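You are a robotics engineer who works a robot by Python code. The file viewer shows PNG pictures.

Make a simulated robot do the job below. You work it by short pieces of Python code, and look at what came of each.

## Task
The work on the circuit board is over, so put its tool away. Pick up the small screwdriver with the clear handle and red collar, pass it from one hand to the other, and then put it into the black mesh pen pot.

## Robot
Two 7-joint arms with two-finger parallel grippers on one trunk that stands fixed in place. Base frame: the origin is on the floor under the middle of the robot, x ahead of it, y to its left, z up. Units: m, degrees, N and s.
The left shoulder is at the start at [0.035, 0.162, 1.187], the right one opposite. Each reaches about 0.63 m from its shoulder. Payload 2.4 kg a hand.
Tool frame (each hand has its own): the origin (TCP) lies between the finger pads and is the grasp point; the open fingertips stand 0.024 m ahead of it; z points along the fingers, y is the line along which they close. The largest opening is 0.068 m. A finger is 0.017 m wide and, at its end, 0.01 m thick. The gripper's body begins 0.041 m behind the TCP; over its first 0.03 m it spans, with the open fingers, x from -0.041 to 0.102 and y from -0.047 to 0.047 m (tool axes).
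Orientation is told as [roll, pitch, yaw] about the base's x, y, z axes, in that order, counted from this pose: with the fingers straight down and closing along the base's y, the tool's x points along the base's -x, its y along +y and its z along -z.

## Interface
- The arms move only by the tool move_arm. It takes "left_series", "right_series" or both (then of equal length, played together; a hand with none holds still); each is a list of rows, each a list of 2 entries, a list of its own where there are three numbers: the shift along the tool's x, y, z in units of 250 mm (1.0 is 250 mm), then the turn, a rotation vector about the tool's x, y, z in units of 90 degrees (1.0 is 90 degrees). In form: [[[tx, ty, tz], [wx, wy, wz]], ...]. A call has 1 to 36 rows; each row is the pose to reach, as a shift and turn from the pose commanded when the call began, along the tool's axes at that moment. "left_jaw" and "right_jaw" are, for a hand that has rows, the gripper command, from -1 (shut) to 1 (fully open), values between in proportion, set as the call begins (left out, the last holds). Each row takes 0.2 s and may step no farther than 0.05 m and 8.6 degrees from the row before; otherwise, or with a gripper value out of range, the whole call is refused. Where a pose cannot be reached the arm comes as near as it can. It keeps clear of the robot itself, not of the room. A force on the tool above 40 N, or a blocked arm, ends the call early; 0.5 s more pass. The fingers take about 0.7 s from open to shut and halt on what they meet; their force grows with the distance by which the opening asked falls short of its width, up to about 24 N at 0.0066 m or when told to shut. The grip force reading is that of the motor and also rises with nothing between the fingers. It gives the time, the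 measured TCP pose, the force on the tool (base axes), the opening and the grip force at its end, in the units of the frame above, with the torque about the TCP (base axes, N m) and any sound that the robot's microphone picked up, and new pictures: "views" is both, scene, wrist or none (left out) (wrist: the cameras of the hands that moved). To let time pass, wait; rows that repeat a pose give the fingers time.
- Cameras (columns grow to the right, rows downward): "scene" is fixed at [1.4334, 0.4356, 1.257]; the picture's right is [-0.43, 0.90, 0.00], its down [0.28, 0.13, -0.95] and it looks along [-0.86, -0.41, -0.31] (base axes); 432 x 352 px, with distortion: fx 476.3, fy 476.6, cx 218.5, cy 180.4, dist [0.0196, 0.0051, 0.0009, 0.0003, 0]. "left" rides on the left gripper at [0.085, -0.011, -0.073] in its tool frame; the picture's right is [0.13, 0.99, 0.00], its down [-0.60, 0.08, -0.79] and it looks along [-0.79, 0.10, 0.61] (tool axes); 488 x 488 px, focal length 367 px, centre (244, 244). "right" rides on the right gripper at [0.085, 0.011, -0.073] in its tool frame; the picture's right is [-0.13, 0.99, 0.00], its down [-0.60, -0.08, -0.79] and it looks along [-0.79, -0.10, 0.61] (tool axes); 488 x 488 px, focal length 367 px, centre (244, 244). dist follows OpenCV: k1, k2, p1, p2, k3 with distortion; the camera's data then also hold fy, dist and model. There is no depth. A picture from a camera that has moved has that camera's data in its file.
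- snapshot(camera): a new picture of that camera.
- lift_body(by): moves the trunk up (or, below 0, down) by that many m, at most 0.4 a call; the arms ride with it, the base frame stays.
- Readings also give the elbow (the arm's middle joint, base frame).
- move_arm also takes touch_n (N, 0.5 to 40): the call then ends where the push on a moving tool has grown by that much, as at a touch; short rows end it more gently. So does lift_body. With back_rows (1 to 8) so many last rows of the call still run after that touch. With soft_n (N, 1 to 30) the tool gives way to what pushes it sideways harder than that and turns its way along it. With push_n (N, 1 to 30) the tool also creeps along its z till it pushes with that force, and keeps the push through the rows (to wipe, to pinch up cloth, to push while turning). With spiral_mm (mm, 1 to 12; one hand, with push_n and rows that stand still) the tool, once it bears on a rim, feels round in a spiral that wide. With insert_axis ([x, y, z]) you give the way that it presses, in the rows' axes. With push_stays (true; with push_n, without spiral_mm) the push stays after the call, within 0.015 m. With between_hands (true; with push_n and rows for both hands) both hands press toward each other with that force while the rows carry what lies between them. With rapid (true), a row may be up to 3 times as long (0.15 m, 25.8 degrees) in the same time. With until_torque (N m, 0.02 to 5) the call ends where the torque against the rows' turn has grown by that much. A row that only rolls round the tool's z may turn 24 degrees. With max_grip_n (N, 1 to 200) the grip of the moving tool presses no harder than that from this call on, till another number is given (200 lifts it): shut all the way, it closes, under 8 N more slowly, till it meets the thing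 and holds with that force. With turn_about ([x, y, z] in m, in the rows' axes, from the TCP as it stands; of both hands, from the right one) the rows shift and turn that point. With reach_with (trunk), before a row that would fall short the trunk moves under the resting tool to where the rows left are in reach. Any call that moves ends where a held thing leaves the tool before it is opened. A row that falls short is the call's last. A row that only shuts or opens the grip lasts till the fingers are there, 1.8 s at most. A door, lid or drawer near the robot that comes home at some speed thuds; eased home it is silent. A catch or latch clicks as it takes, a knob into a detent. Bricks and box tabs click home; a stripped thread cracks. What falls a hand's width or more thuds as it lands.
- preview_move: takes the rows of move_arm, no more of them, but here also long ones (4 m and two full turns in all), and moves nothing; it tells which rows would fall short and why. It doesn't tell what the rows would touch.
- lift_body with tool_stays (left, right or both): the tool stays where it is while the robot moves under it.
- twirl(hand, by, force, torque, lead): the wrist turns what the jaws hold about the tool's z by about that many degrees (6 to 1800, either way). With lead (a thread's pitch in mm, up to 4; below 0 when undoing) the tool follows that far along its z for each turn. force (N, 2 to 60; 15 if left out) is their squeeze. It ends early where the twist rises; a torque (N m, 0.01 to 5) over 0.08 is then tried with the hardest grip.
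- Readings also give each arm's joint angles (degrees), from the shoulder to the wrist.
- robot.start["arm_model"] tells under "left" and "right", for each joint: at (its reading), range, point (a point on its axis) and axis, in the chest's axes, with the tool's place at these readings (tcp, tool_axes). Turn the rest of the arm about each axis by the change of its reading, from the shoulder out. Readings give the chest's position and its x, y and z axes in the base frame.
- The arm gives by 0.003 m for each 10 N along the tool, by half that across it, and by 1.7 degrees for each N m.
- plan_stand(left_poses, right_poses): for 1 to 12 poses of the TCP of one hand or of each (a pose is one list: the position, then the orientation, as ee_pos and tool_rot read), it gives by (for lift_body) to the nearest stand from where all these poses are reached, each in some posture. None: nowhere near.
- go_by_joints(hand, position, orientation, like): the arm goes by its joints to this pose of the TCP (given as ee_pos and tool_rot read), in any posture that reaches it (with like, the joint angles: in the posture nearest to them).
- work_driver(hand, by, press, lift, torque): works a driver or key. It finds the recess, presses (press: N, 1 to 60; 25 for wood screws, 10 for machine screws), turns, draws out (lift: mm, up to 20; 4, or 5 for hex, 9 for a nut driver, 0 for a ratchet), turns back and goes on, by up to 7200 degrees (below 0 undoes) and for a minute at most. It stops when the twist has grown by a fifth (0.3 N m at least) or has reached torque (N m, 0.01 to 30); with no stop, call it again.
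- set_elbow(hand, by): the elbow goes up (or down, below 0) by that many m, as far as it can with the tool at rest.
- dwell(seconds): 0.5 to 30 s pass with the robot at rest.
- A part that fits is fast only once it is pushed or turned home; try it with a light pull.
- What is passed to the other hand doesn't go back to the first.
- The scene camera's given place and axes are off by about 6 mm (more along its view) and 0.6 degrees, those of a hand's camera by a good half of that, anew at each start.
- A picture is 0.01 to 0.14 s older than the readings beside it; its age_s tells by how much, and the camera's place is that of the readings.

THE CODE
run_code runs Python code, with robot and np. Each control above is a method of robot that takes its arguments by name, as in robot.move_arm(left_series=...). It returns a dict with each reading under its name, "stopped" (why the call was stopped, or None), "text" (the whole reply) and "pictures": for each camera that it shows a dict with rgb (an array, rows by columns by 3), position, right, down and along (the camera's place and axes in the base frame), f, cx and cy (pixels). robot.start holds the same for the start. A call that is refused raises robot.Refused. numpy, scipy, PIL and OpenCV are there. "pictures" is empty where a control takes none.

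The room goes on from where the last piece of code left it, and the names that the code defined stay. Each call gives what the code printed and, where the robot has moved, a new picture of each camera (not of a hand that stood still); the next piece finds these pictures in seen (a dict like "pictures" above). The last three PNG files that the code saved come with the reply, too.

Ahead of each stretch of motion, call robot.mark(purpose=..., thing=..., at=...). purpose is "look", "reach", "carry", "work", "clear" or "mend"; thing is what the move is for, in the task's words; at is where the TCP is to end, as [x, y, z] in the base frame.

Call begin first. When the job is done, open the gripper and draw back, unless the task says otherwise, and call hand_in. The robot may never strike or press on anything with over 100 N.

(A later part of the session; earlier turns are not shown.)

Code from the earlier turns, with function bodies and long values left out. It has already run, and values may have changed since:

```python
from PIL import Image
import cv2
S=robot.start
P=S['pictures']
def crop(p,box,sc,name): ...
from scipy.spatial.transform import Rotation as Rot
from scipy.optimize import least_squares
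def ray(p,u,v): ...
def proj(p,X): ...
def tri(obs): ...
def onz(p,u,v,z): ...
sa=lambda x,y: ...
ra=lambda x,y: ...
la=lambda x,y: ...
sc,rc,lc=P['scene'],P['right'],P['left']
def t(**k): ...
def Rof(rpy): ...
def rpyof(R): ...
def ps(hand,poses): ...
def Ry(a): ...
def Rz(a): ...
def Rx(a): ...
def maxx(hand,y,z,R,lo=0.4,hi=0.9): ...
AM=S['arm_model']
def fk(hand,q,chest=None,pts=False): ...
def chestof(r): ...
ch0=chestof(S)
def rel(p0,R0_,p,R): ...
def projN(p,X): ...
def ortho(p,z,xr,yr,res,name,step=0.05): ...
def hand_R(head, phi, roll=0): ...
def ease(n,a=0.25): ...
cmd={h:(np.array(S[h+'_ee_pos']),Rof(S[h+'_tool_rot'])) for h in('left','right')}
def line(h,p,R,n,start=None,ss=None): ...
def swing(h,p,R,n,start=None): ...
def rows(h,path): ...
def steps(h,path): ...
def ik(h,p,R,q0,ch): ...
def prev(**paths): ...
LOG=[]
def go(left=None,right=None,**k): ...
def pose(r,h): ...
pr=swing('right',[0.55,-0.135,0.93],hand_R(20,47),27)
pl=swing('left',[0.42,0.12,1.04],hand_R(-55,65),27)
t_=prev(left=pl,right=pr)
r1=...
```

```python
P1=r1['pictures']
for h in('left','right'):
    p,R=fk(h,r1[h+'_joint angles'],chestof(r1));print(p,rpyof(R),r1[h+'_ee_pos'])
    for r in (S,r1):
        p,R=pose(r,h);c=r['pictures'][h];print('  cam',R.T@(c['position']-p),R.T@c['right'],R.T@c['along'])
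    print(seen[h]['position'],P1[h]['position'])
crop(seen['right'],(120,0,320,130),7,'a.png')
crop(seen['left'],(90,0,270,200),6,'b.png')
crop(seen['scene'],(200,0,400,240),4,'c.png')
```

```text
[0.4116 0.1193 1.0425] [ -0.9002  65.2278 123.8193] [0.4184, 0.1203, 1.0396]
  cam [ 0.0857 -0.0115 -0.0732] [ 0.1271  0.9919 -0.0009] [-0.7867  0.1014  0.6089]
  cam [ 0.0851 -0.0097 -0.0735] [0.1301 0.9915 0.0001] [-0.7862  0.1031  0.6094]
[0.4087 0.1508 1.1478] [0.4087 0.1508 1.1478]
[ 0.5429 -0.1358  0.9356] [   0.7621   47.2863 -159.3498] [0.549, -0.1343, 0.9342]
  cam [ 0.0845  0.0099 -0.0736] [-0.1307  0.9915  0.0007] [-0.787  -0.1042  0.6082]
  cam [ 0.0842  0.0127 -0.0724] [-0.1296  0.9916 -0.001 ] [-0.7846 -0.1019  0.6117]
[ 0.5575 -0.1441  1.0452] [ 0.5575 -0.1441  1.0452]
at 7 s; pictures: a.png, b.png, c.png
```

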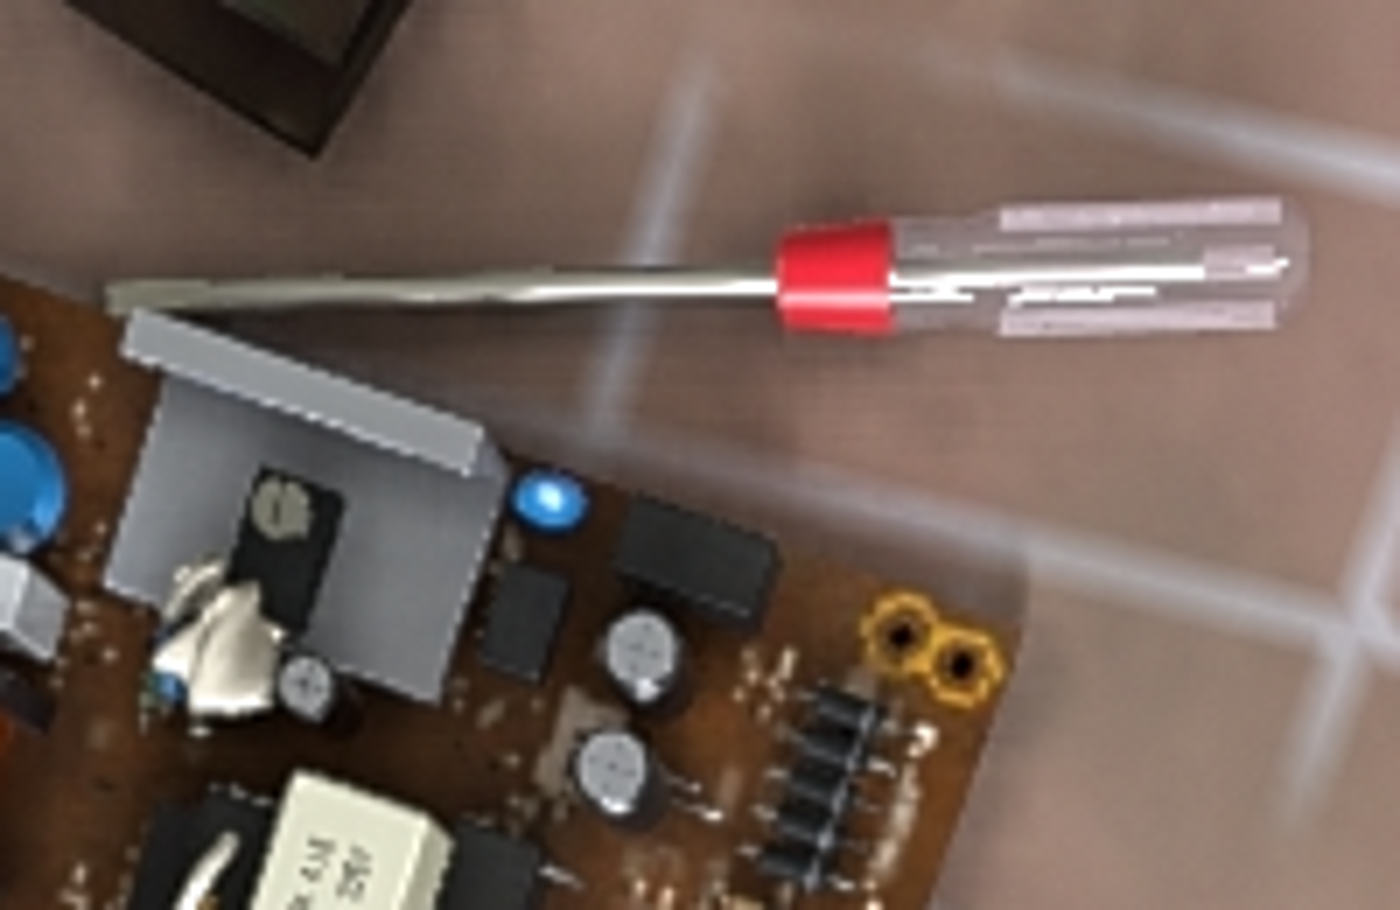

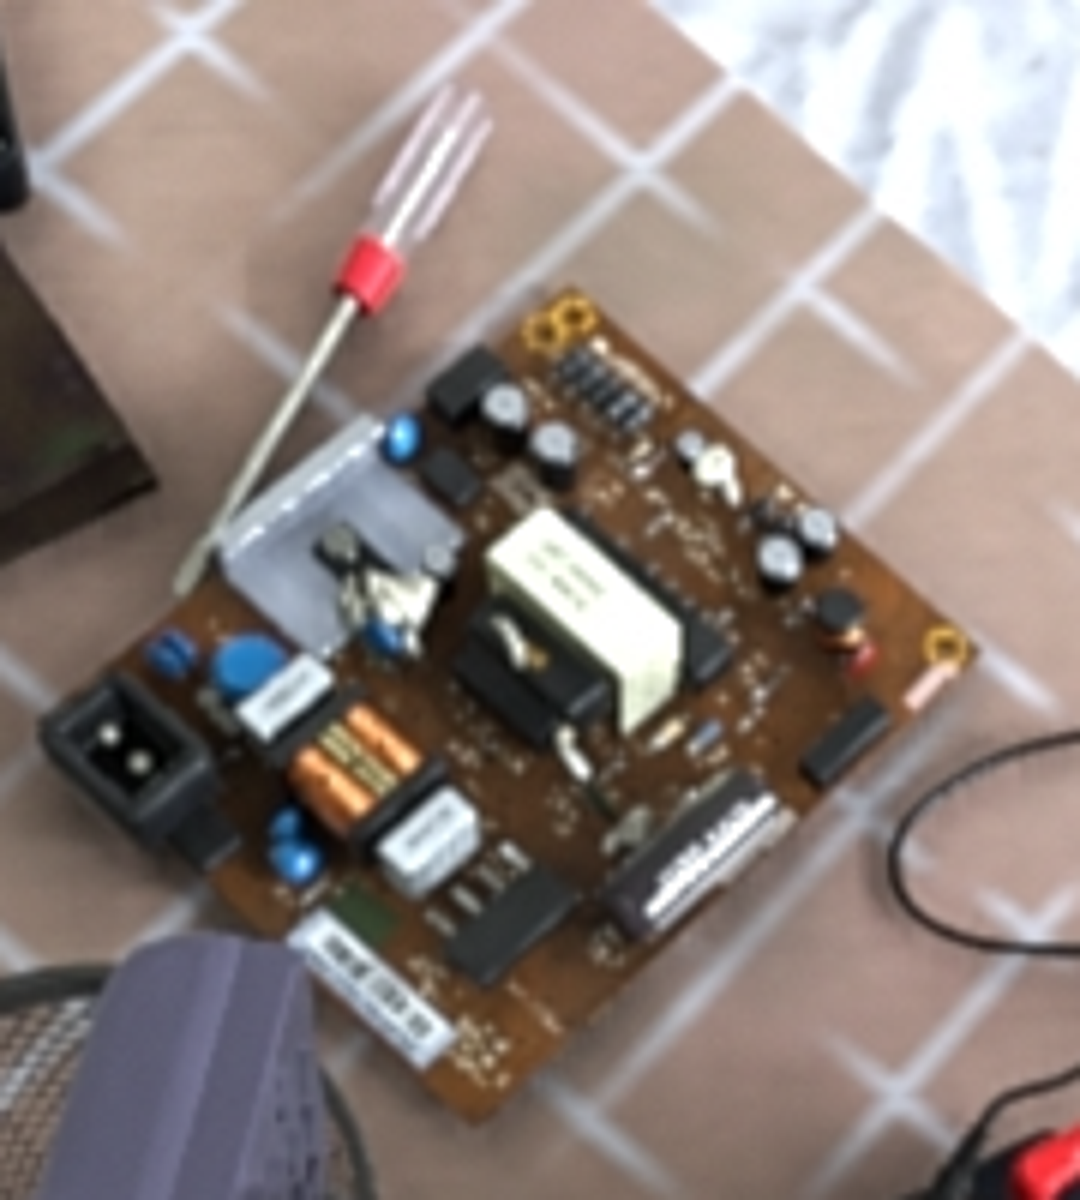

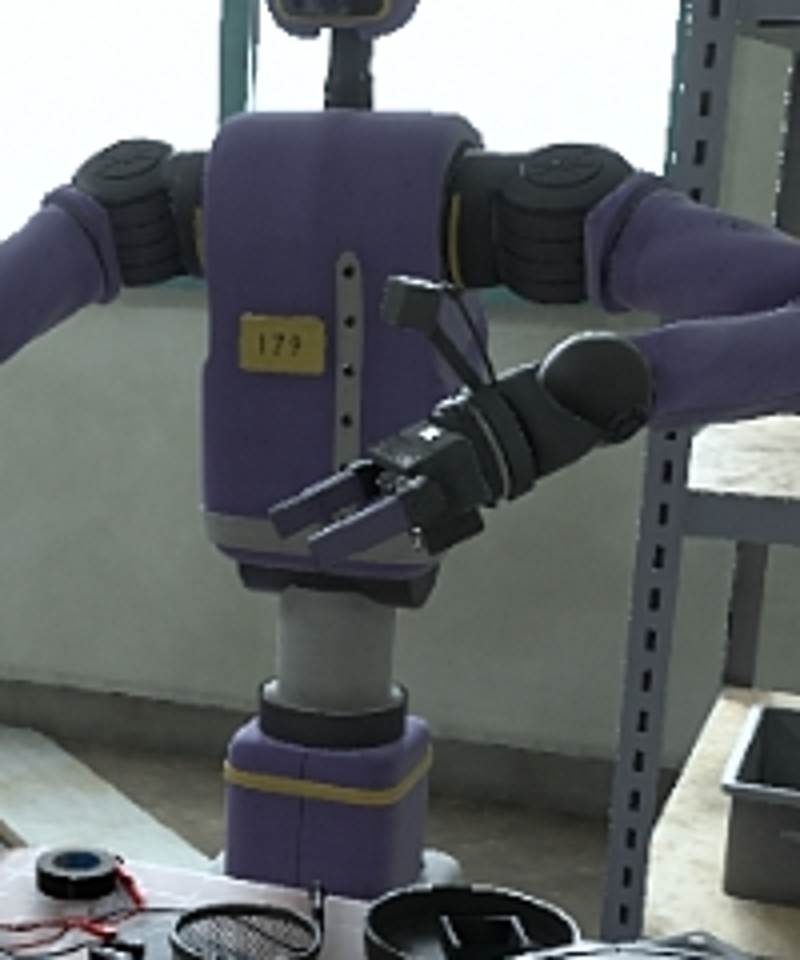

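```python
P1=dict(seen)
robot.mark(purpose='reach',thing='small screwdriver with the clear handle and red collar',at=[0.55,-0.135,0.93])
r2=robot.lift_body(by=-0.4,tool_stays='both');print(r2['text'])
```

```text
clock: 12.9
left_ee_pos: [0.417, 0.1197, 1.0418]
left_tool_rot: [-0.5, 65.0, 124.2]
left_force: [0.7, 0.1, -1.2]
left_moment: [0.02, -0.02, -0.02]
left_finger_gap: 0.0682
left_finger_force: 0.1
left_joint angles: [148.0, 40.3, -49.7, 72.7, -68.8, 90.1, 1.4]
left_elbow: [0.2648, 0.3006, 0.9062]
right_ee_pos: [0.5468, -0.1362, 0.9327]
right_tool_rot: [0.5, 46.9, -159.5]
right_force: [1.2, -0.5, -0.3]
right_moment: [0.03, -0.06, -0.02]
right_finger_gap: 0.068
right_finger_force: 0.1
right_joint angles: [132.9, 27.9, -49.8, 67.3, -109.3, 97.8, 15.5]
right_elbow: [0.314, -0.2557, 0.8742]
trunk travel left (down, up): [-0.001, 0.849]
chest position: [0.101, 0.0012, 0.7873]
chest axes: [[0.9214, -0.0001, -0.3886], [0.0, 1.0, -0.0003], [0.3886, 0.0003, 0.9214]]
at 13 s; pictures: scene
```

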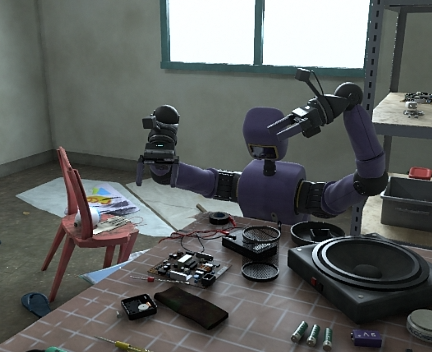

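```python
def snap(c,n=1):
    L=[robot.snapshot(camera=c) for i in range(n)]
    p=dict(L[0]['pictures'][c]);p['rgb']=np.mean([l['pictures'][c]['rgb'] for l in L],0).round().astype('uint8');return p
P2={c:snap(c,4) for c in('right','left')}
print(P2['right']['position'],P2['left']['position'])
def toolcam(h):
    s=1 if h=='right' else -1
    r=np.array([-0.1295*s,0.9916,0]);a=np.array([-0.7861,-0.1027*s,0.6095]);a/=np.linalg.norm(a);r-=a*(r@a);r/=np.linalg.norm(r)
    return dict(position=np.array([0.085,0.011*s,-0.073]),right=r,along=a,down=np.cross(a,r),f=366.7,cx=244.,cy=244.)
def zoom(p,box,sc_,name=None,marks=(),gamma=1.,grid=10):
    im=(255*(p['rgb']/255.)**gamma).astype('uint8')
    im=np.array(Image.fromarray(im).crop(box).resize(((box[2]-box[0])*sc_,(box[3]-box[1])*sc_),Image.BICUBIC))
    for u in range(-(-box[0]//grid)*grid,box[2],grid):
        x=int((u+.5-box[0])*sc_);cv2.line(im,(x,0),(x,8),(255,255,0),1);cv2.putText(im,str(u),(x-12,20),0,0.4,(255,255,0),1)
    for v in range(-(-box[1]//grid)*grid,box[3],grid):
        y=int((v+.5-box[1])*sc_);cv2.line(im,(0,y),(8,y),(255,255,0),1);cv2.putText(im,str(v),(10,y+4),0,0.4,(255,255,0),1)
    for u,v in marks: cv2.drawMarker(im,(int((u+.5-box[0])*sc_),int((v+.5-box[1])*sc_)),(0,255,0),cv2.MARKER_CROSS,9,1)
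    if name: Image.fromarray(im).save(name)
    return im
for h,n in(('right','a.png'),('left','b.png')):
    tc=toolcam(h);m=[proj(tc,[x,y,0.024]) for y in(-.034,.034) for x in(.0085,-.0085)];print(np.array(m))
    pp=P[h] if h=='right' else P2[h]
    Image.fromarray(np.hstack([zoom(pp,(95,140,175,250),8,None,m,.7),zoom(P2[h],(320,140,420,250),8,None,m,.7)])).save(n)
```

```text
[ 0.5568 -0.1446  1.0447] [0.4087 0.1495 1.1486]
[[141.2546 163.7397]
 [157.1425 199.0066]
 [346.6327 142.1082]
 [342.3021 181.4851]]
[[141.3673 142.1082]
 [145.6979 181.4851]
 [346.7454 163.7397]
 [330.8575 199.0066]]
at 13 s; pictures: a.png, b.png
```

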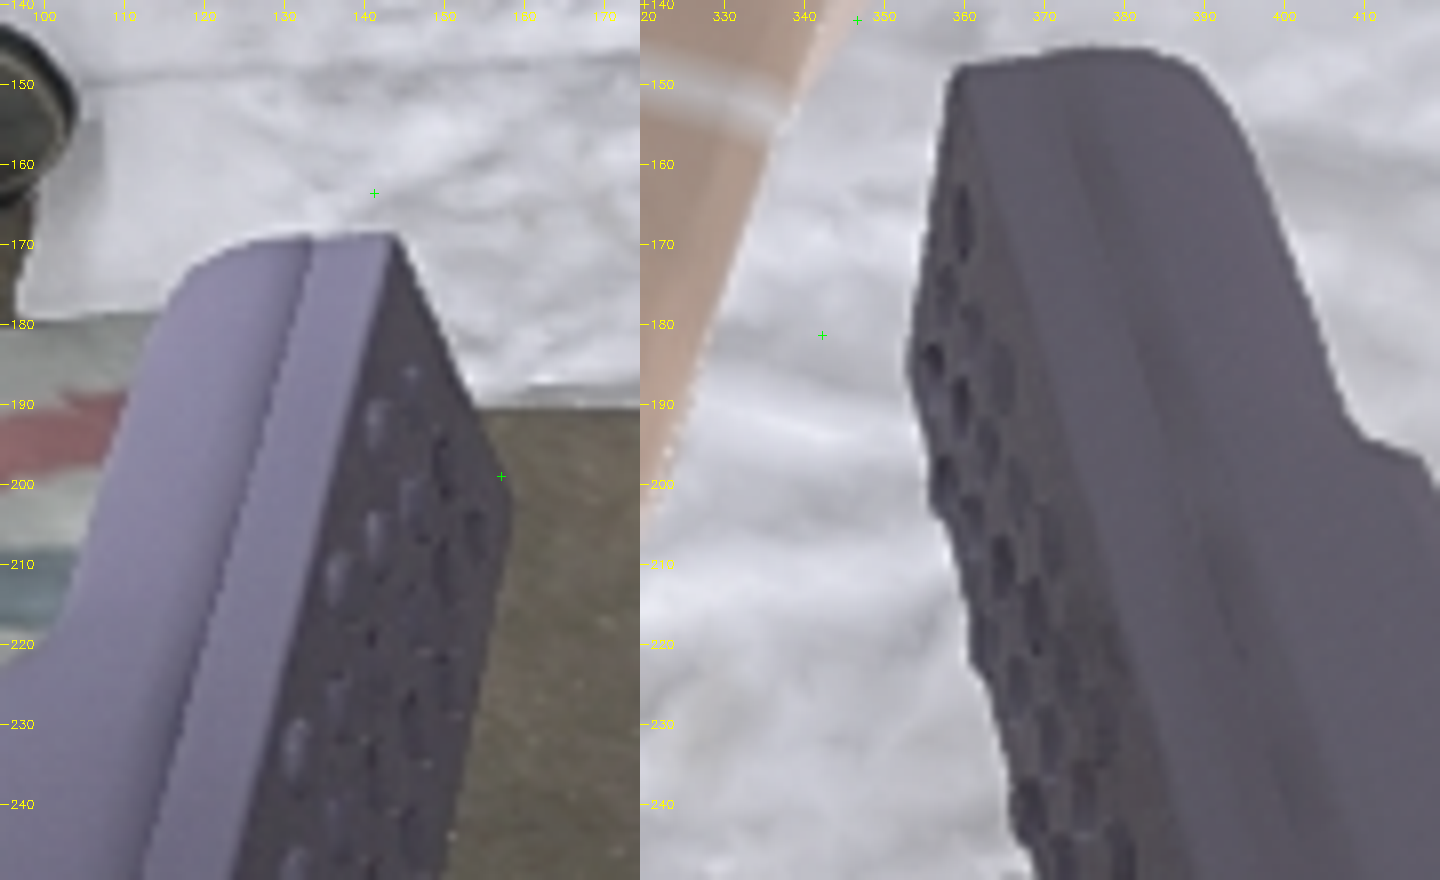

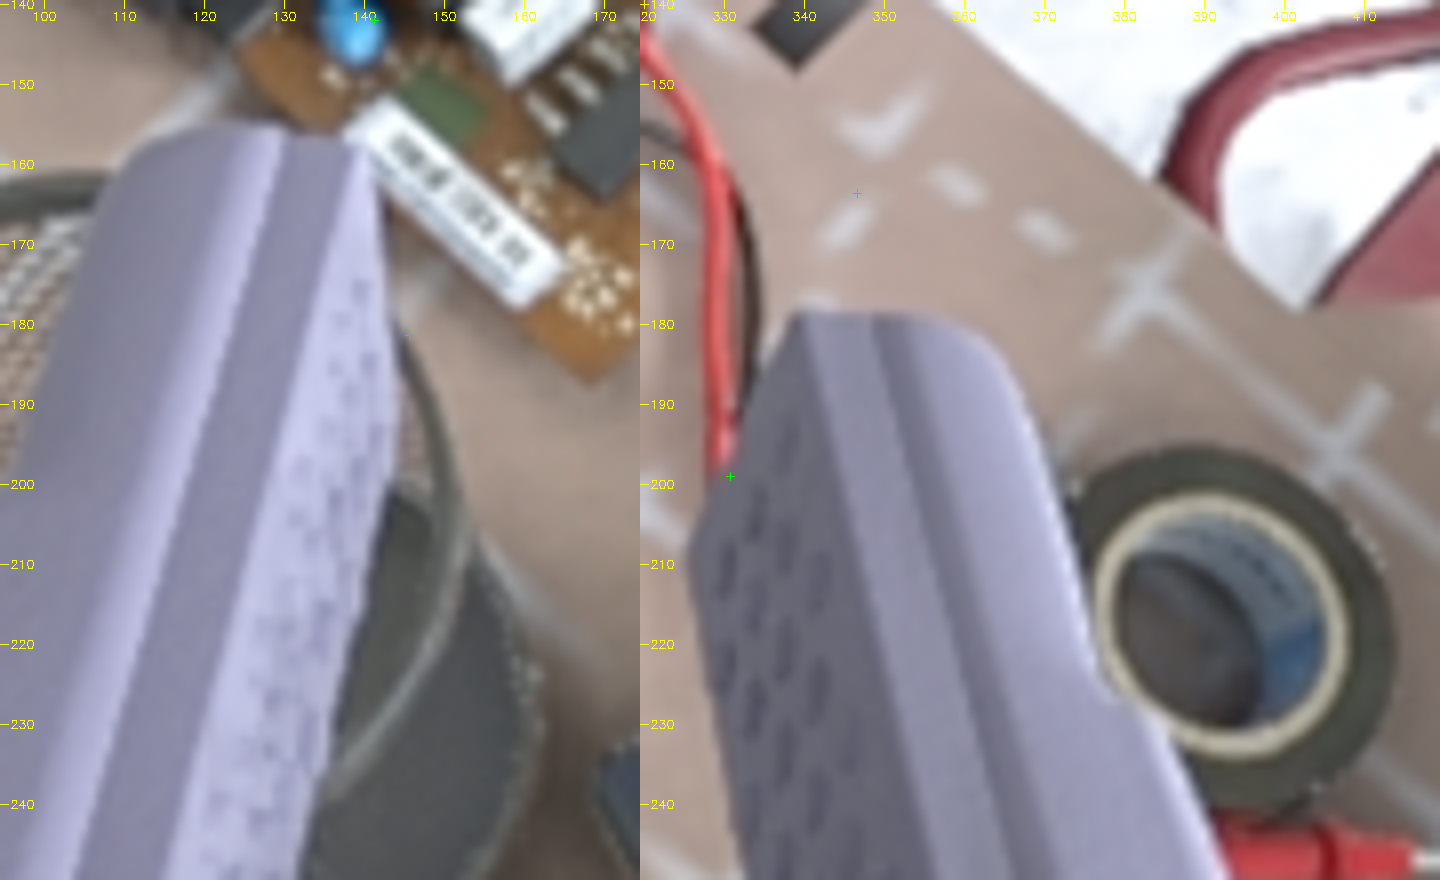

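```python
def Z(ox,oy,s,d): return {k:(ox+x/s-.5,oy+y/s-.5) for k,(x,y) in d.items()}
OBS=[('right',P['right'],Z(270,0,5,dict(rC=(308,158),rA=(251,571),rB=(279,572),collar=(333,675),blue=(432,577),c1=(383,549),c2=(387,506),c3=(309,322),c4=(353,321),stone=(551,646),p1=(801,503),p2=(790,533),X1=(104,625),X2=(97,480),br=(950,100),hs=(461,604)))),
('left',P['left'],Z(20,0,5,dict(rC=(139,219),rA=(210,583),rB=(237,589),collar=(313,697),blue=(378,624),c1=(308,591),c2=(298,549),c3=(171,367),c4=(213,378),stone=(528,712),p1=(678,632),p2=(677,657),X1=(88,603),br=(714,312),tip=(572,668),rim=(955,545),base=(972,355)))),
('right',P1['right'],Z(120,0,7,dict(rA=(961,664),rB=(901,635),collar=(835,278),blue=(549,500),c1=(641,649),c2=(611,768),stone=(316,157),X1=(1362,632),tip=(106,296),hs=(484,428),inner=(1204,270)))),
('left',P1['left'],Z(90,0,6,dict(rA=(574,315),rB=(543,330),rC=(942,645),collar=(369,272),blue=(402,437),c1=(504,403),c2=(553,441),c3=(817,526),c4=(779,556),stone=(157,485),p1=(140,763),p2=(109,734),X1=(640,170),X2=(803,290),tip=(180,592),br=(474,1126),hs=(368,412)))),
('scene',P['scene'],Z(100,180,4,dict(collar=(203,398),tip=(360,413),br=(528,340),rim=(645,217),base=(640,365))))]
FING={'right':[(144,168.5),(159,202),(359,147.5),(352.7,186)],'left':[(140,156.5),(144.5,192.5),(339.5,178.3),(325.3,209)]}
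def adj(p,e):
    B=np.stack([p['right'],p['down'],p['along']],1);q=dict(p);q['position']=p['position']+B@e[:3]
    B=B@Rot.from_rotvec(e[3:6]).as_matrix();q['right'],q['down'],q['along']=B.T;return q
def BA(verbose=True):
    global CAL,PT,VW
    names=sorted({k for o in OBS for k in o[2] if sum(k in oo[2] for oo in OBS)>1})
    X0=[tri([(o[1],o[2][k]) for o in OBS if k in o[2]])[0] for k in names];cams=['right','left','scene'];nv=len(OBS)
    def un(x): return dict(zip(cams,x[:18].reshape(3,6))),x[18:21],x[21:21+6*nv].reshape(nv,6),dict(zip(names,x[21+6*nv:].reshape(-1,3)))
    def f(x):
        E,g,V,X=un(x);r=[]
        for (c,p,d),v in zip(OBS,V):
            q=adj(adj(p,E[c]),v);ks=[k for k in d if k in X]
            r+=list((np.stack(projN(q,np.array([X[k] for k in ks])),1)-np.array([d[k] for k in ks])).ravel()/0.5)
        for c in FING:
            q=adj(toolcam(c),E[c]);F=np.array([[sx*(.008+g[0]),sy*(.034+g[1]),.024+g[2]] for sy in(-1,1) for sx in(1,-1)])
            r+=list((np.stack(projN(q,F),1)-FING[c]).ravel()/0.7)
        for c in cams: r+=list(E[c]/np.array([.003,.003,.005,.006,.006,.006])/(2 if c=='scene' else 1))
        r+=list((V/np.array([.0005]*3+[.0015]*3)).ravel());r+=list(g/0.0005)
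        return np.array(r)
    s=least_squares(f,np.r_[np.zeros(21+6*nv),np.ravel(X0)],x_scale=0.001,loss='soft_l1')
    CAL,g,V,PT=un(s.x);VW=[adj(adj(o[1],CAL[o[0]]),v) for o,v in zip(OBS,V)]
    print('rms',np.sqrt(np.mean(s.fun**2)),np.abs(s.fun).max(),g)
    for c in CAL: print(c,CAL[c][:3],np.degrees(CAL[c][3:]))
    if verbose:
        for k in PT: print(k,PT[k])
BA()
q=VW[2];zc=PT['collar'][2]
for k,uv in Z(120,0,7,dict(butt=(1308,263),face=(779,281),f1=(783,231),f2=(783,327),h1=(1140,202),h2=(1140,334),n1=(940,216),n2=(940,330))).items(): print(k,onz(q,*uv,zc))
for h in('left','right'): print(fk(h,r2[h+'_joint angles'],chestof(r2),True)[0],r2[h+'_ee_pos'],fk(h,r2[h+'_joint angles'],chestof(r2),True)[2][1])
```

```text
rms 0.42436199498406924 1.7206895029962084 [ 0.      0.     -0.0003]
right [-0.0026 -0.0022  0.0049] [-0.0381  0.2779 -0.4022]
left [ 0.0008 -0.0035 -0.0037] [-0.0317  0.2722 -0.1556]
scene [-0.0002 -0.0003  0.0008] [0.0293 0.361  0.5214]
X1 [ 0.6556 -0.1447  0.7361]
X2 [ 0.6103 -0.1449  0.7367]
base [0.5393 0.1188 0.7413]
blue [ 0.6442 -0.0539  0.7462]
br [0.5374 0.0497 0.7408]
c1 [ 0.6295 -0.0698  0.7537]
c2 [ 0.6166 -0.0699  0.7536]
c3 [ 0.5666 -0.0932  0.7502]
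c4 [ 0.5679 -0.0825  0.7503]
collar [ 0.6745 -0.0789  0.7458]
hs [ 0.6466 -0.0481  0.7568]
p1 [0.6287 0.0376 0.7541]
p2 [0.637  0.0369 0.7544]
rA [ 0.6395 -0.1028  0.7419]
rB [ 0.6409 -0.0954  0.7422]
rC [ 0.5326 -0.0945  0.7413]
rim [0.5399 0.1192 0.831 ]
stone [ 0.6768 -0.0155  0.7382]
tip [0.6541 0.0019 0.744 ]
butt [ 0.6879 -0.1283  0.7458]
face [ 0.6728 -0.0727  0.7458]
f1 [ 0.678  -0.0718  0.7458]
f2 [ 0.6683 -0.0744  0.7458]
h1 [ 0.6898 -0.109   0.7458]
h2 [ 0.6767 -0.1127  0.7458]
n1 [ 0.6834 -0.0882  0.7458]
n2 [ 0.672  -0.0914  0.7458]
[0.4105 0.1202 1.0445] [0.417, 0.1197, 1.0418] [0.1134 0.1636 0.782 ]
[ 0.5416 -0.1346  0.937 ] [0.5468, -0.1362, 0.9327] [ 0.1135 -0.1609  0.7822]
at 13 s; pictures: none, as the robot has not moved
```

```python
def campose(h,pics):
    # tool pose from the camera data of pictures
    tc=toolcam(h);Bt=np.stack([tc['right'],tc['down'],tc['along']],1);out=[]
    for p in pics:
        B=np.stack([p['right'],p['down'],p['along']],1);R=Rot.from_matrix(B@Bt.T).as_matrix();out.append((p['position']-R@tc['position'],R))
    return np.mean([o[0] for o in out],0),Rot.from_matrix([o[1] for o in out]).mean().as_matrix()
for h in('left','right'):
    for PP in(P,P1,P2):
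        p,R=campose(h,[PP[h]]);print(h,p,rpyof(R))
    print('cmd',cmd[h][0],rpyof(cmd[h][1]))
def grasp_pose(F,B,phi,Ft=(-0.003,0.0257),Bt=(-0.0038,0.0203)):
    def f(x):
        R=hand_R(x[3],phi,x[4]);a=R.T@(F-x[:3]);b=R.T@(B-x[:3])
        return np.array([a[0]-Ft[0],a[2]-Ft[1],b[0]-Bt[0],b[2]-Bt[1],a[1]+b[1]])*1000
    x=least_squares(f,[0.67,-0.1,0.76,20,0]).x;print(x);return x[:3],hand_R(x[3],phi,x[4])
F=np.array([0.6728,-0.0727,0.7452]);B=np.array([0.6879,-0.1283,0.7452])
for h in cmd: cmd[h]=campose(h,[P2[h]])
for phi in(43,45,47):
    G,GR=grasp_pose(F,B,phi)
    print([G+GR@np.array(v) for v in([-.0085,.034,.024],[-.0085,-.034,.024],[-.041,.02,-.041],[-.041,-.047,-.041])])
    print(np.linalg.norm(G-0.166*GR[:,2]-[0.119,-0.162,0.779]),prev(right=line('right',G,GR,10)))
```

```text
left [0.3752 0.1353 1.1585] [ 0.0566  0.0637 -0.0404]
left [0.4171 0.1198 1.0399] [ -0.3309  64.9914 124.3821]
left [0.4174 0.1187 1.0407] [ -0.8229  65.0351 123.809 ]
cmd [0.42 0.12 1.04] [ -0.  65. 125.]
right [ 0.4172 -0.179   1.13  ] [-0.0473  0.0122  0.0298]
right [ 0.5497 -0.1359  0.9332] [   0.4772   47.0463 -159.6039]
right [ 0.5489 -0.1366  0.9327] [   0.6022   46.9644 -159.5109]
cmd [ 0.55  -0.135  0.93 ] [   0.   47. -160.]
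[ 0.6683 -0.106   0.7643 23.0932  4.995 ]
[array([ 0.6887, -0.1333,  0.739 ]), array([ 0.6661, -0.0693,  0.743 ]), array([ 0.6204, -0.1442,  0.7653]), array([ 0.5981, -0.0811,  0.7693])]
0.45794070873382275 every row is in reach
[ 0.6677 -0.1061  0.7639 22.8111  4.6028]
[array([ 0.6889, -0.1332,  0.739 ]), array([ 0.6662, -0.0693,  0.7428]), array([ 0.6197, -0.1444,  0.7628]), array([ 0.5973, -0.0813,  0.7666])]
0.45230270907514314 every row is in reach
[ 0.667  -0.1063  0.7634 22.5571  4.2373]
[array([ 0.6891, -0.1332,  0.739 ]), array([ 0.6663, -0.0692,  0.7426]), array([ 0.6192, -0.1445,  0.7603]), array([ 0.5966, -0.0815,  0.764 ])]
0.44681124465592403 every row is in reach
at 13 s; pictures: scene
```

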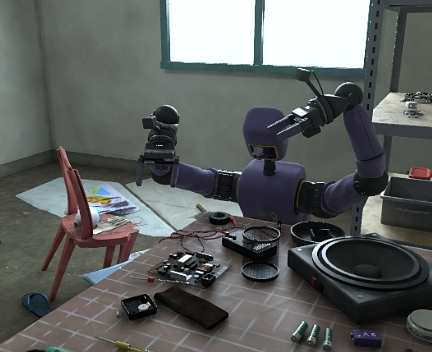

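```python
G,GR=grasp_pose(F,B,45)
robot.mark(purpose='reach',thing='small screwdriver with the clear handle and red collar',at=[float(x) for x in G])
r3=go(right=line('right',G-0.035*GR[:,2],GR,13))
L3=[snap('right') for i in range(4)];P3=dict(L3[0]);P3['rgb']=np.mean([l['rgb'] for l in L3],0).round().astype('uint8')
for l in L3: print(campose('right',[l])[0],rpyof(campose('right',[l])[1]))
print(cmd['right'][0],rpyof(cmd['right'][1]))
q=adj(P3,CAL['right'])
zoom(P3,(0,0,488,330),3,'a.png',[proj(q,X) for X in list(PT.values())+[F,B]],grid=20);
```

```text
[ 0.6677 -0.1061  0.7639 22.8111  4.6028]
clock: 15.8
left_ee_pos: [0.4177, 0.1198, 1.0411]
left_tool_rot: [-0.4, 65.0, 124.3]
left_force: [-0.6, -0.2, 0.1]
left_moment: [0.01, -0.01, -0.03]
left_finger_gap: 0.0682
left_finger_force: 0.1
left_joint angles: [147.9, 40.4, -49.7, 72.9, -68.8, 90.0, 1.5]
left_elbow: [0.2648, 0.3006, 0.9062]
right_ee_pos: [0.6435, -0.1129, 0.7882]
right_tool_rot: [-4.9, 44.8, -164.2]
right_force: [0.2, 0.2, 0.0]
right_moment: [-0.02, 0.02, -0.02]
right_finger_gap: 0.068
right_finger_force: 0.1
right_joint angles: [115.4, 20.6, -54.9, 52.4, -114.9, 74.4, 8.5]
right_elbow: [0.3434, -0.2258, 0.8084]
right joints allow a turn about the tool's z of: [170.0, -180.0]
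trunk travel left (down, up): [-0.001, 0.849]
chest position: [0.1014, 0.0013, 0.7873]
chest axes: [[0.9212, -0.0002, -0.389], [0.0, 1.0, -0.0006], [0.389, 0.0005, 0.9212]]
[ 0.6448 -0.113   0.7884] [  -5.0099   44.8251 -164.2239]
[ 0.6448 -0.113   0.7884] [  -5.0099   44.8251 -164.2239]
[ 0.6448 -0.113   0.7884] [  -5.0099   44.8251 -164.2239]
[ 0.6448 -0.113   0.7884] [  -5.0099   44.8251 -164.2239]
[ 0.6449 -0.1157  0.7886] [  -4.588    44.8155 -163.6843]
at 16 s; pictures: scene, right, a.png
```

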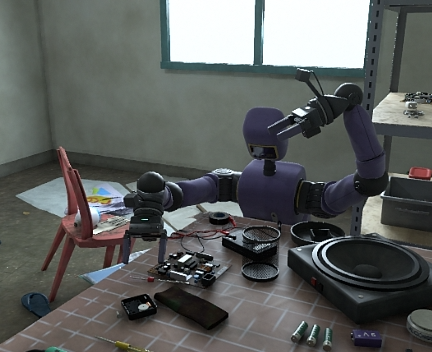

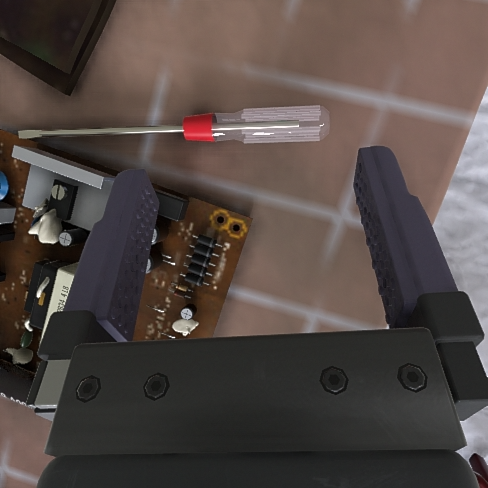

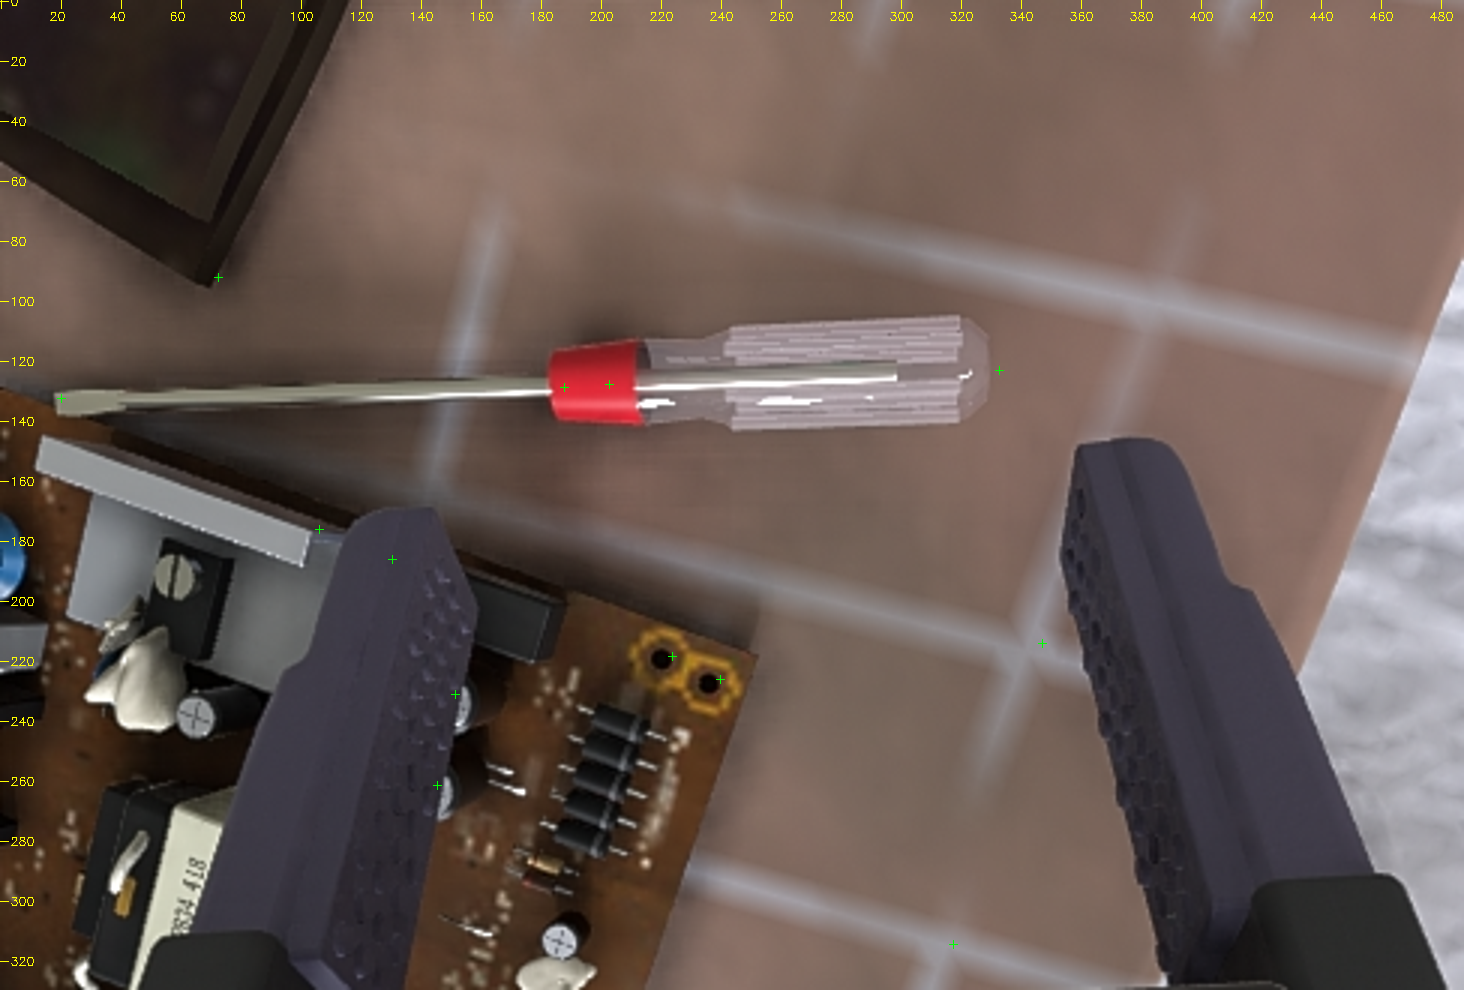

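```python
OBS[2][2].update(Z(120,0,7,dict(butt=(1308,263),face=(779,281),screw=(281,505),c5=(305,683),hs2=(122,353),rib1=(1281,199),rib2=(1277,329),fl=(1022,643))))
OBS[2][2].update(c3=(220.5,183.5))
OBS.append(('right',P3,Z(0,0,3,dict(rA=(709,683),rB=(661,658),collar=(595,385),stone=(208,289),X1=(1026,652),X2=(939,957),tip=(55,404),hs=(311,533),inner=(897,372),c3=(560,941),butt=(990,368),face=(550,386),screw=(175,575),c5=(196,718),hs2=(35,468),rib1=(961,315),rib2=(960,422),fl=(757,656)))))
del OBS[2][2]['c3']
BA()
def uncal(q,h):
    # true tool pose from a calibrated camera pose
    tc=adj(toolcam(h),CAL[h]);Bt=np.stack([tc['right'],tc['down'],tc['along']],1);B_=np.stack([q['right'],q['down'],q['along']],1)
    R=Rot.from_matrix(B_@Bt.T).as_matrix();return q['position']-R@tc['position'],R
Tp,TR=uncal(VW[-1],'right');print(Tp,rpyof(TR))
for k in('face','butt','collar','inner','tip'): print(k,TR.T@(PT[k]-Tp))
```

```text
rms 3.111094699848819 31.253604027352765 [ 0.0001  0.0005 -0.0005]
right [-0.0026 -0.002   0.0033] [-0.1014  0.2584 -0.4577]
left [ 0.0006 -0.0032 -0.0054] [-0.0701  0.3484 -0.1392]
scene [-0.0001 -0.0005  0.0009] [0.0754 0.3796 0.4337]
X1 [ 0.6542 -0.144   0.7383]
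X2 [ 0.6084 -0.1447  0.7393]
base [0.5385 0.1192 0.7425]
blue [ 0.6434 -0.0535  0.7473]
br [0.5366 0.0502 0.7418]
butt [ 0.6887 -0.1283  0.7439]
c1 [ 0.6288 -0.0694  0.7547]
c2 [ 0.6158 -0.0695  0.7546]
c3 [ 0.5838 -0.0863  0.7179]
c4 [ 0.5671 -0.0821  0.7514]
c5 [ 0.616  -0.0341  0.7546]
collar [ 0.6742 -0.0781  0.7467]
face [ 0.6729 -0.0714  0.7453]
fl [ 0.6438 -0.1078  0.7391]
hs [ 0.646  -0.0478  0.7576]
hs2 [ 0.6445 -0.0063  0.757 ]
inner [ 0.6857 -0.1168  0.7428]
p1 [0.6279 0.0381 0.7553]
p2 [0.6362 0.0374 0.7556]
rA [ 0.6387 -0.1025  0.743 ]
rB [ 0.6403 -0.095   0.743 ]
rC [ 0.5319 -0.0941  0.7424]
rib1 [ 0.6943 -0.1229  0.7437]
rib2 [ 0.6812 -0.1265  0.7438]
rim [0.5392 0.1196 0.8321]
screw [ 0.6345 -0.0256  0.7517]
stone [ 0.6753 -0.0153  0.7399]
tip [0.6533 0.0023 0.7449]
[ 0.6451 -0.1139  0.7885] [  -4.9829   44.828  -164.2025]
face [-0.0033 -0.0282  0.0603]
butt [-0.0045  0.0307  0.056 ]
collar [-0.0027 -0.0216  0.0584]
inner [-0.005   0.0189  0.058 ]
tip [-0.0027 -0.1041  0.0681]
at 16 s; pictures: none, as the robot has not moved
```

```python
del OBS[-1][2]['c3']
BA()
for o,q in zip(OBS,VW): print({k:tuple((proj(q,PT[k])-o[2][k]).round(1).tolist()) for k in o[2] if k in PT and np.abs(proj(q,PT[k])-o[2][k]).max()>.6})
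Tp,TR=uncal(VW[-1],'right');print(Tp,rpyof(TR))
for k in('face','butt','collar','inner','tip'): print(k,TR.T@(PT[k]-Tp))
zoom(P3,(170,95,340,155),8,'a.png',gamma=.8);
```

```text
rms 0.49166645470230347 1.83257682412269 [ 0.0001  0.0003 -0.0005]
right [-0.0025 -0.002   0.0038] [-0.0513  0.2378 -0.4264]
left [ 0.0006 -0.0032 -0.0049] [-0.0264  0.357  -0.1918]
scene [-0.0001 -0.0003  0.0011] [0.0835 0.3649 0.4048]
X1 [ 0.6542 -0.1438  0.7384]
X2 [ 0.6086 -0.1444  0.7392]
base [0.5384 0.1189 0.7424]
blue [ 0.6434 -0.0535  0.7474]
br [0.5366 0.05   0.7419]
butt [ 0.6886 -0.1282  0.7439]
c1 [ 0.6288 -0.0695  0.7548]
c2 [ 0.6159 -0.0695  0.7547]
c3 [ 0.5658 -0.0928  0.7515]
c4 [ 0.5671 -0.0821  0.7515]
c5 [ 0.6162 -0.0341  0.7542]
collar [ 0.6742 -0.0781  0.7466]
face [ 0.6729 -0.0714  0.7451]
fl [ 0.6439 -0.1076  0.7389]
hs [ 0.6461 -0.0478  0.7574]
hs2 [ 0.6447 -0.0062  0.7566]
inner [ 0.6856 -0.1167  0.7429]
p1 [0.6278 0.0379 0.7552]
p2 [0.6361 0.0373 0.7556]
rA [ 0.6388 -0.1024  0.743 ]
rB [ 0.6404 -0.0949  0.7429]
rC [ 0.5318 -0.0941  0.7426]
rib1 [ 0.6942 -0.1228  0.7439]
rib2 [ 0.6812 -0.1264  0.7438]
rim [0.5391 0.1194 0.832 ]
screw [ 0.6347 -0.0255  0.7514]
stone [ 0.6754 -0.0153  0.7397]
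tip [0.6534 0.0023 0.7447]
{}
{'collar': (0.7, 0.2)}
{'X1': (-0.9, 0.0), 'butt': (0.6, 0.0)}
{}
{'tip': (-0.9, 0.2)}
{'stone': (-0.1, -0.7)}
[ 0.6451 -0.1139  0.7885] [  -4.9964   44.8399 -164.2443]
face [-0.0034 -0.0281  0.0604]
butt [-0.0045  0.0306  0.0559]
collar [-0.0028 -0.0215  0.0584]
inner [-0.005   0.0188  0.0579]
tip [-0.0028 -0.104   0.0682]
at 16 s; pictures: a.png
```

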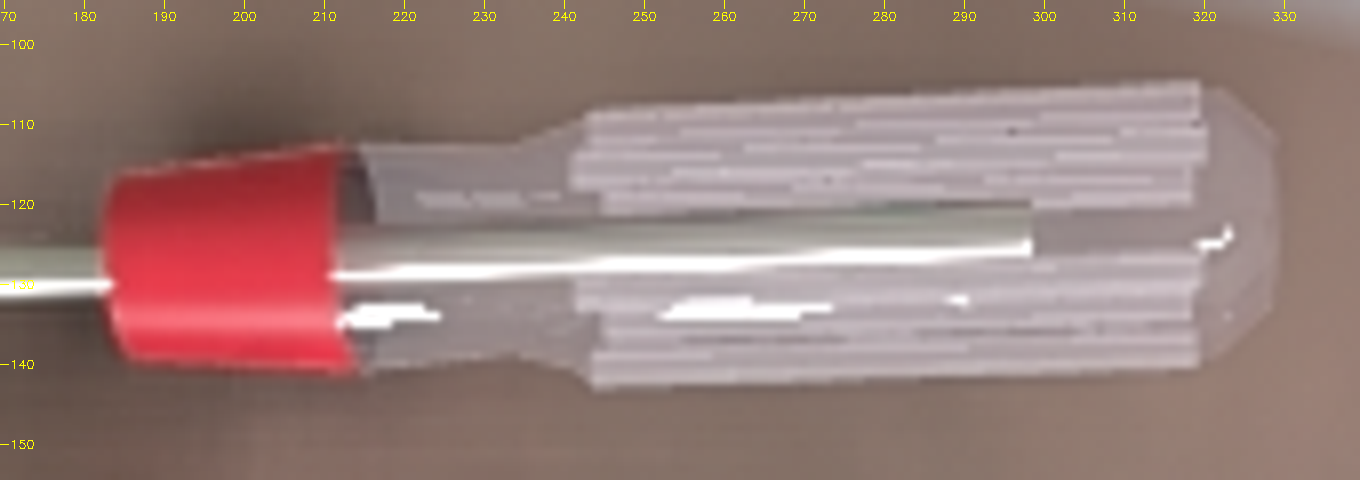

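```python
F=onz(VW[-1],185,127.7,0.7447);B=onz(VW[-1],329.3,122.3,0.7447);print(F,B,np.linalg.norm(F-B))
G,GR=grasp_pose(F,B,45,Ft=(-0.003,0.0257),Bt=(-0.0042,0.0208))
cmd['right']=(Tp,TR)
print(G+GR@np.array([-.0082,.034,.0237]))
r4=go(right=line('right',G,GR,8),touch_n=4)
P4=snap('right',4)
tcR=adj(toolcam('right'),CAL['right']);tcL=adj(toolcam('left'),CAL['left'])
zoom(P4,(0,100,420,340),3,'a.png',[proj(tcR,GR.T@(X-G)) for X in list(PT.values())+[F,B]],grid=20,gamma=.8);
zoom(P4,(130,160,370,220),6,'b.png',[proj(tcR,GR.T@(X-G)) for X in [F,B]],gamma=.7);
```

```text
[ 0.6734 -0.072   0.7447] [ 0.6884 -0.1282  0.7447] 0.05811197600524629
[ 0.6681 -0.1055  0.7637 21.8281  3.6668]
[ 0.6892 -0.133   0.7396]
clock: 18.0
left_ee_pos: [0.4175, 0.1199, 1.0411]
left_tool_rot: [-0.4, 65.0, 124.3]
left_force: [0.3, -0.7, -0.4]
left_moment: [0.01, -0.06, 0.0]
left_finger_gap: 0.0682
left_finger_force: 0.1
left_joint angles: [147.8, 40.5, -49.7, 72.9, -68.8, 90.0, 1.5]
left_elbow: [0.2648, 0.3006, 0.9062]
right_ee_pos: [0.6689, -0.106, 0.7649]
right_tool_rot: [-3.6, 44.9, -163.2]
right_force: [-1.8, -1.2, 1.7]
right_moment: [-0.07, 0.04, -0.09]
right_finger_gap: 0.068
right_finger_force: 0.1
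right_joint angles: [115.9, 13.3, -55.9, 37.1, -115.3, 67.8, 1.0]
right_elbow: [0.35, -0.1965, 0.8138]
right joints allow a turn about the tool's z of: [180.0, -170.0]
trunk travel left (down, up): [-0.001, 0.849]
chest position: [0.1011, 0.0014, 0.7873]
chest axes: [[0.9214, -0.0003, -0.3886], [0.0, 1.0, -0.0007], [0.3886, 0.0006, 0.9214]]
at 18 s; pictures: scene, right, a.png, b.png
```

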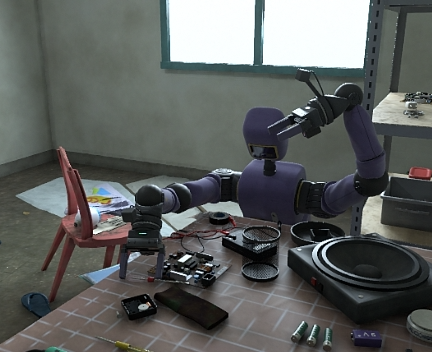

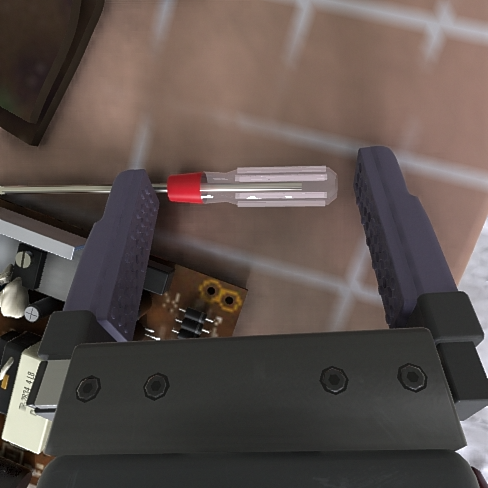

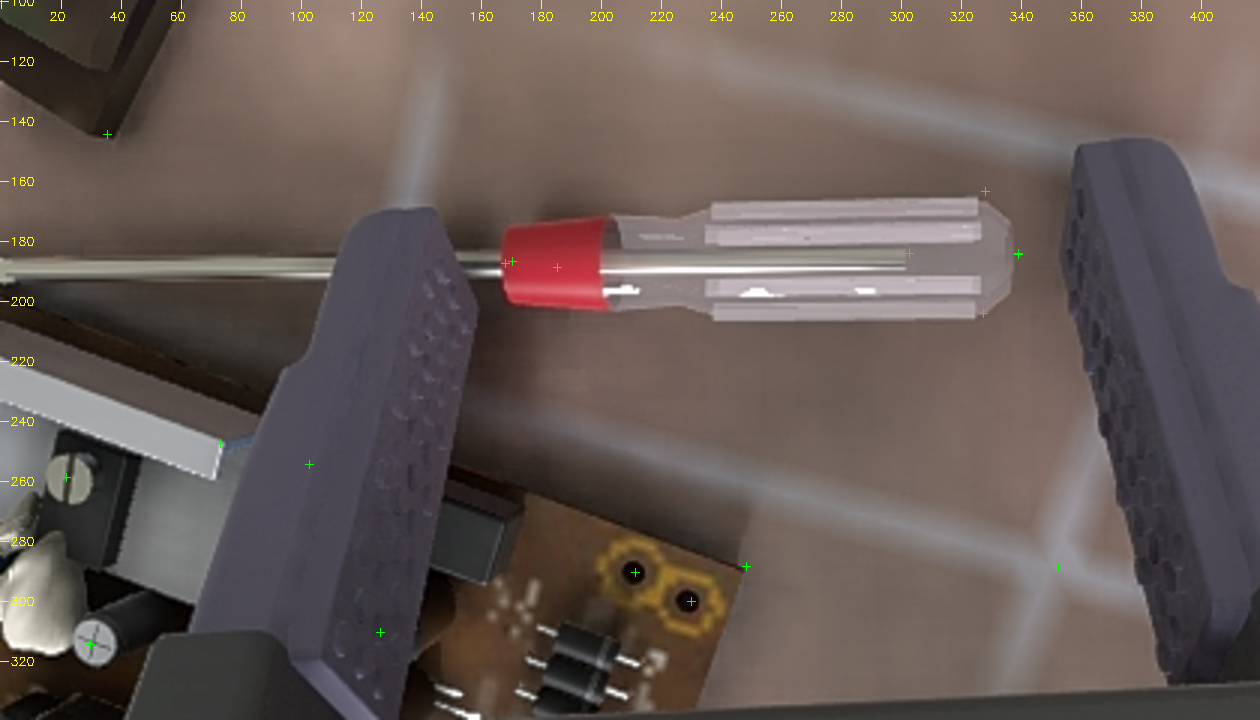

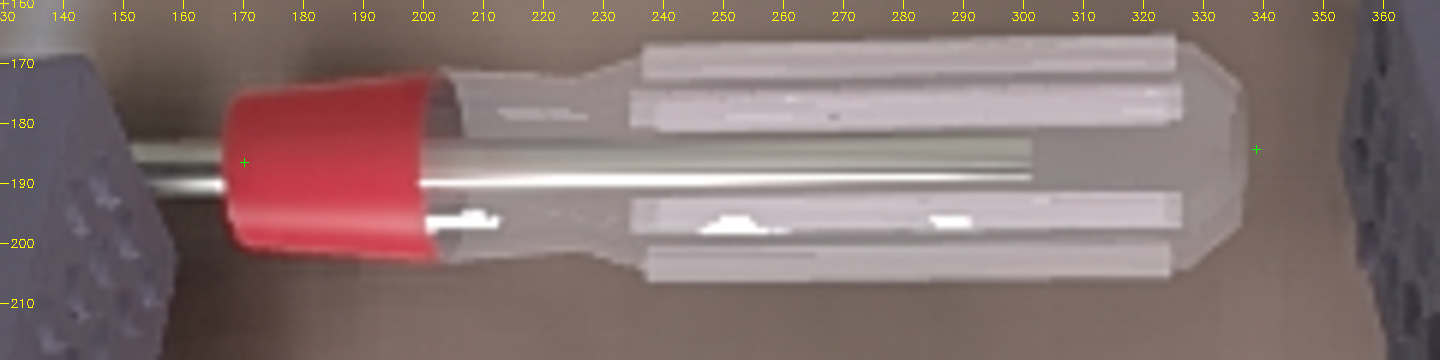

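```python
p,R=cmd['right']
r5=go(right=[(p+np.array([0,0,0.0005]),R)]*2,right_jaw=-1,max_grip_n=6)
P5=snap('right',4)
zoom(P5,(0,100,420,340),3,'a.png',[proj(tcR,GR.T@(X-G)) for X in list(PT.values())+[F,B]],grid=20,gamma=.8);
zoom(P5,(130,140,370,230),6,'b.png',[proj(tcR,GR.T@(X-G)) for X in [F,B]],gamma=.7);
```

```text
clock: 20.0
left_ee_pos: [0.4176, 0.1199, 1.0411]
left_tool_rot: [-0.4, 65.0, 124.3]
left_force: [-0.4, 0.9, -0.4]
left_moment: [0.03, -0.01, -0.01]
left_finger_gap: 0.0682
left_finger_force: 0.1
left_joint angles: [147.8, 40.4, -49.7, 72.9, -68.8, 90.0, 1.5]
left_elbow: [0.2648, 0.3006, 0.9062]
right_ee_pos: [0.6687, -0.1056, 0.7651]
right_tool_rot: [-3.6, 44.9, -163.0]
right_force: [1.7, -0.3, 2.9]
right_moment: [0.02, -0.05, -0.03]
right_finger_gap: 0.0581
right_finger_force: 6.3
right_joint angles: [115.8, 13.5, -55.8, 37.5, -115.1, 67.8, 0.8]
right_elbow: [0.3496, -0.1958, 0.8133]
right joints allow a turn about the tool's z of: [180.0, -170.0]
trunk travel left (down, up): [-0.001, 0.849]
chest position: [0.1012, 0.0015, 0.7874]
chest axes: [[0.9214, -0.0003, -0.3887], [0.0, 1.0, -0.0007], [0.3887, 0.0007, 0.9214]]
at 20 s; pictures: scene, right, a.png, b.png
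```

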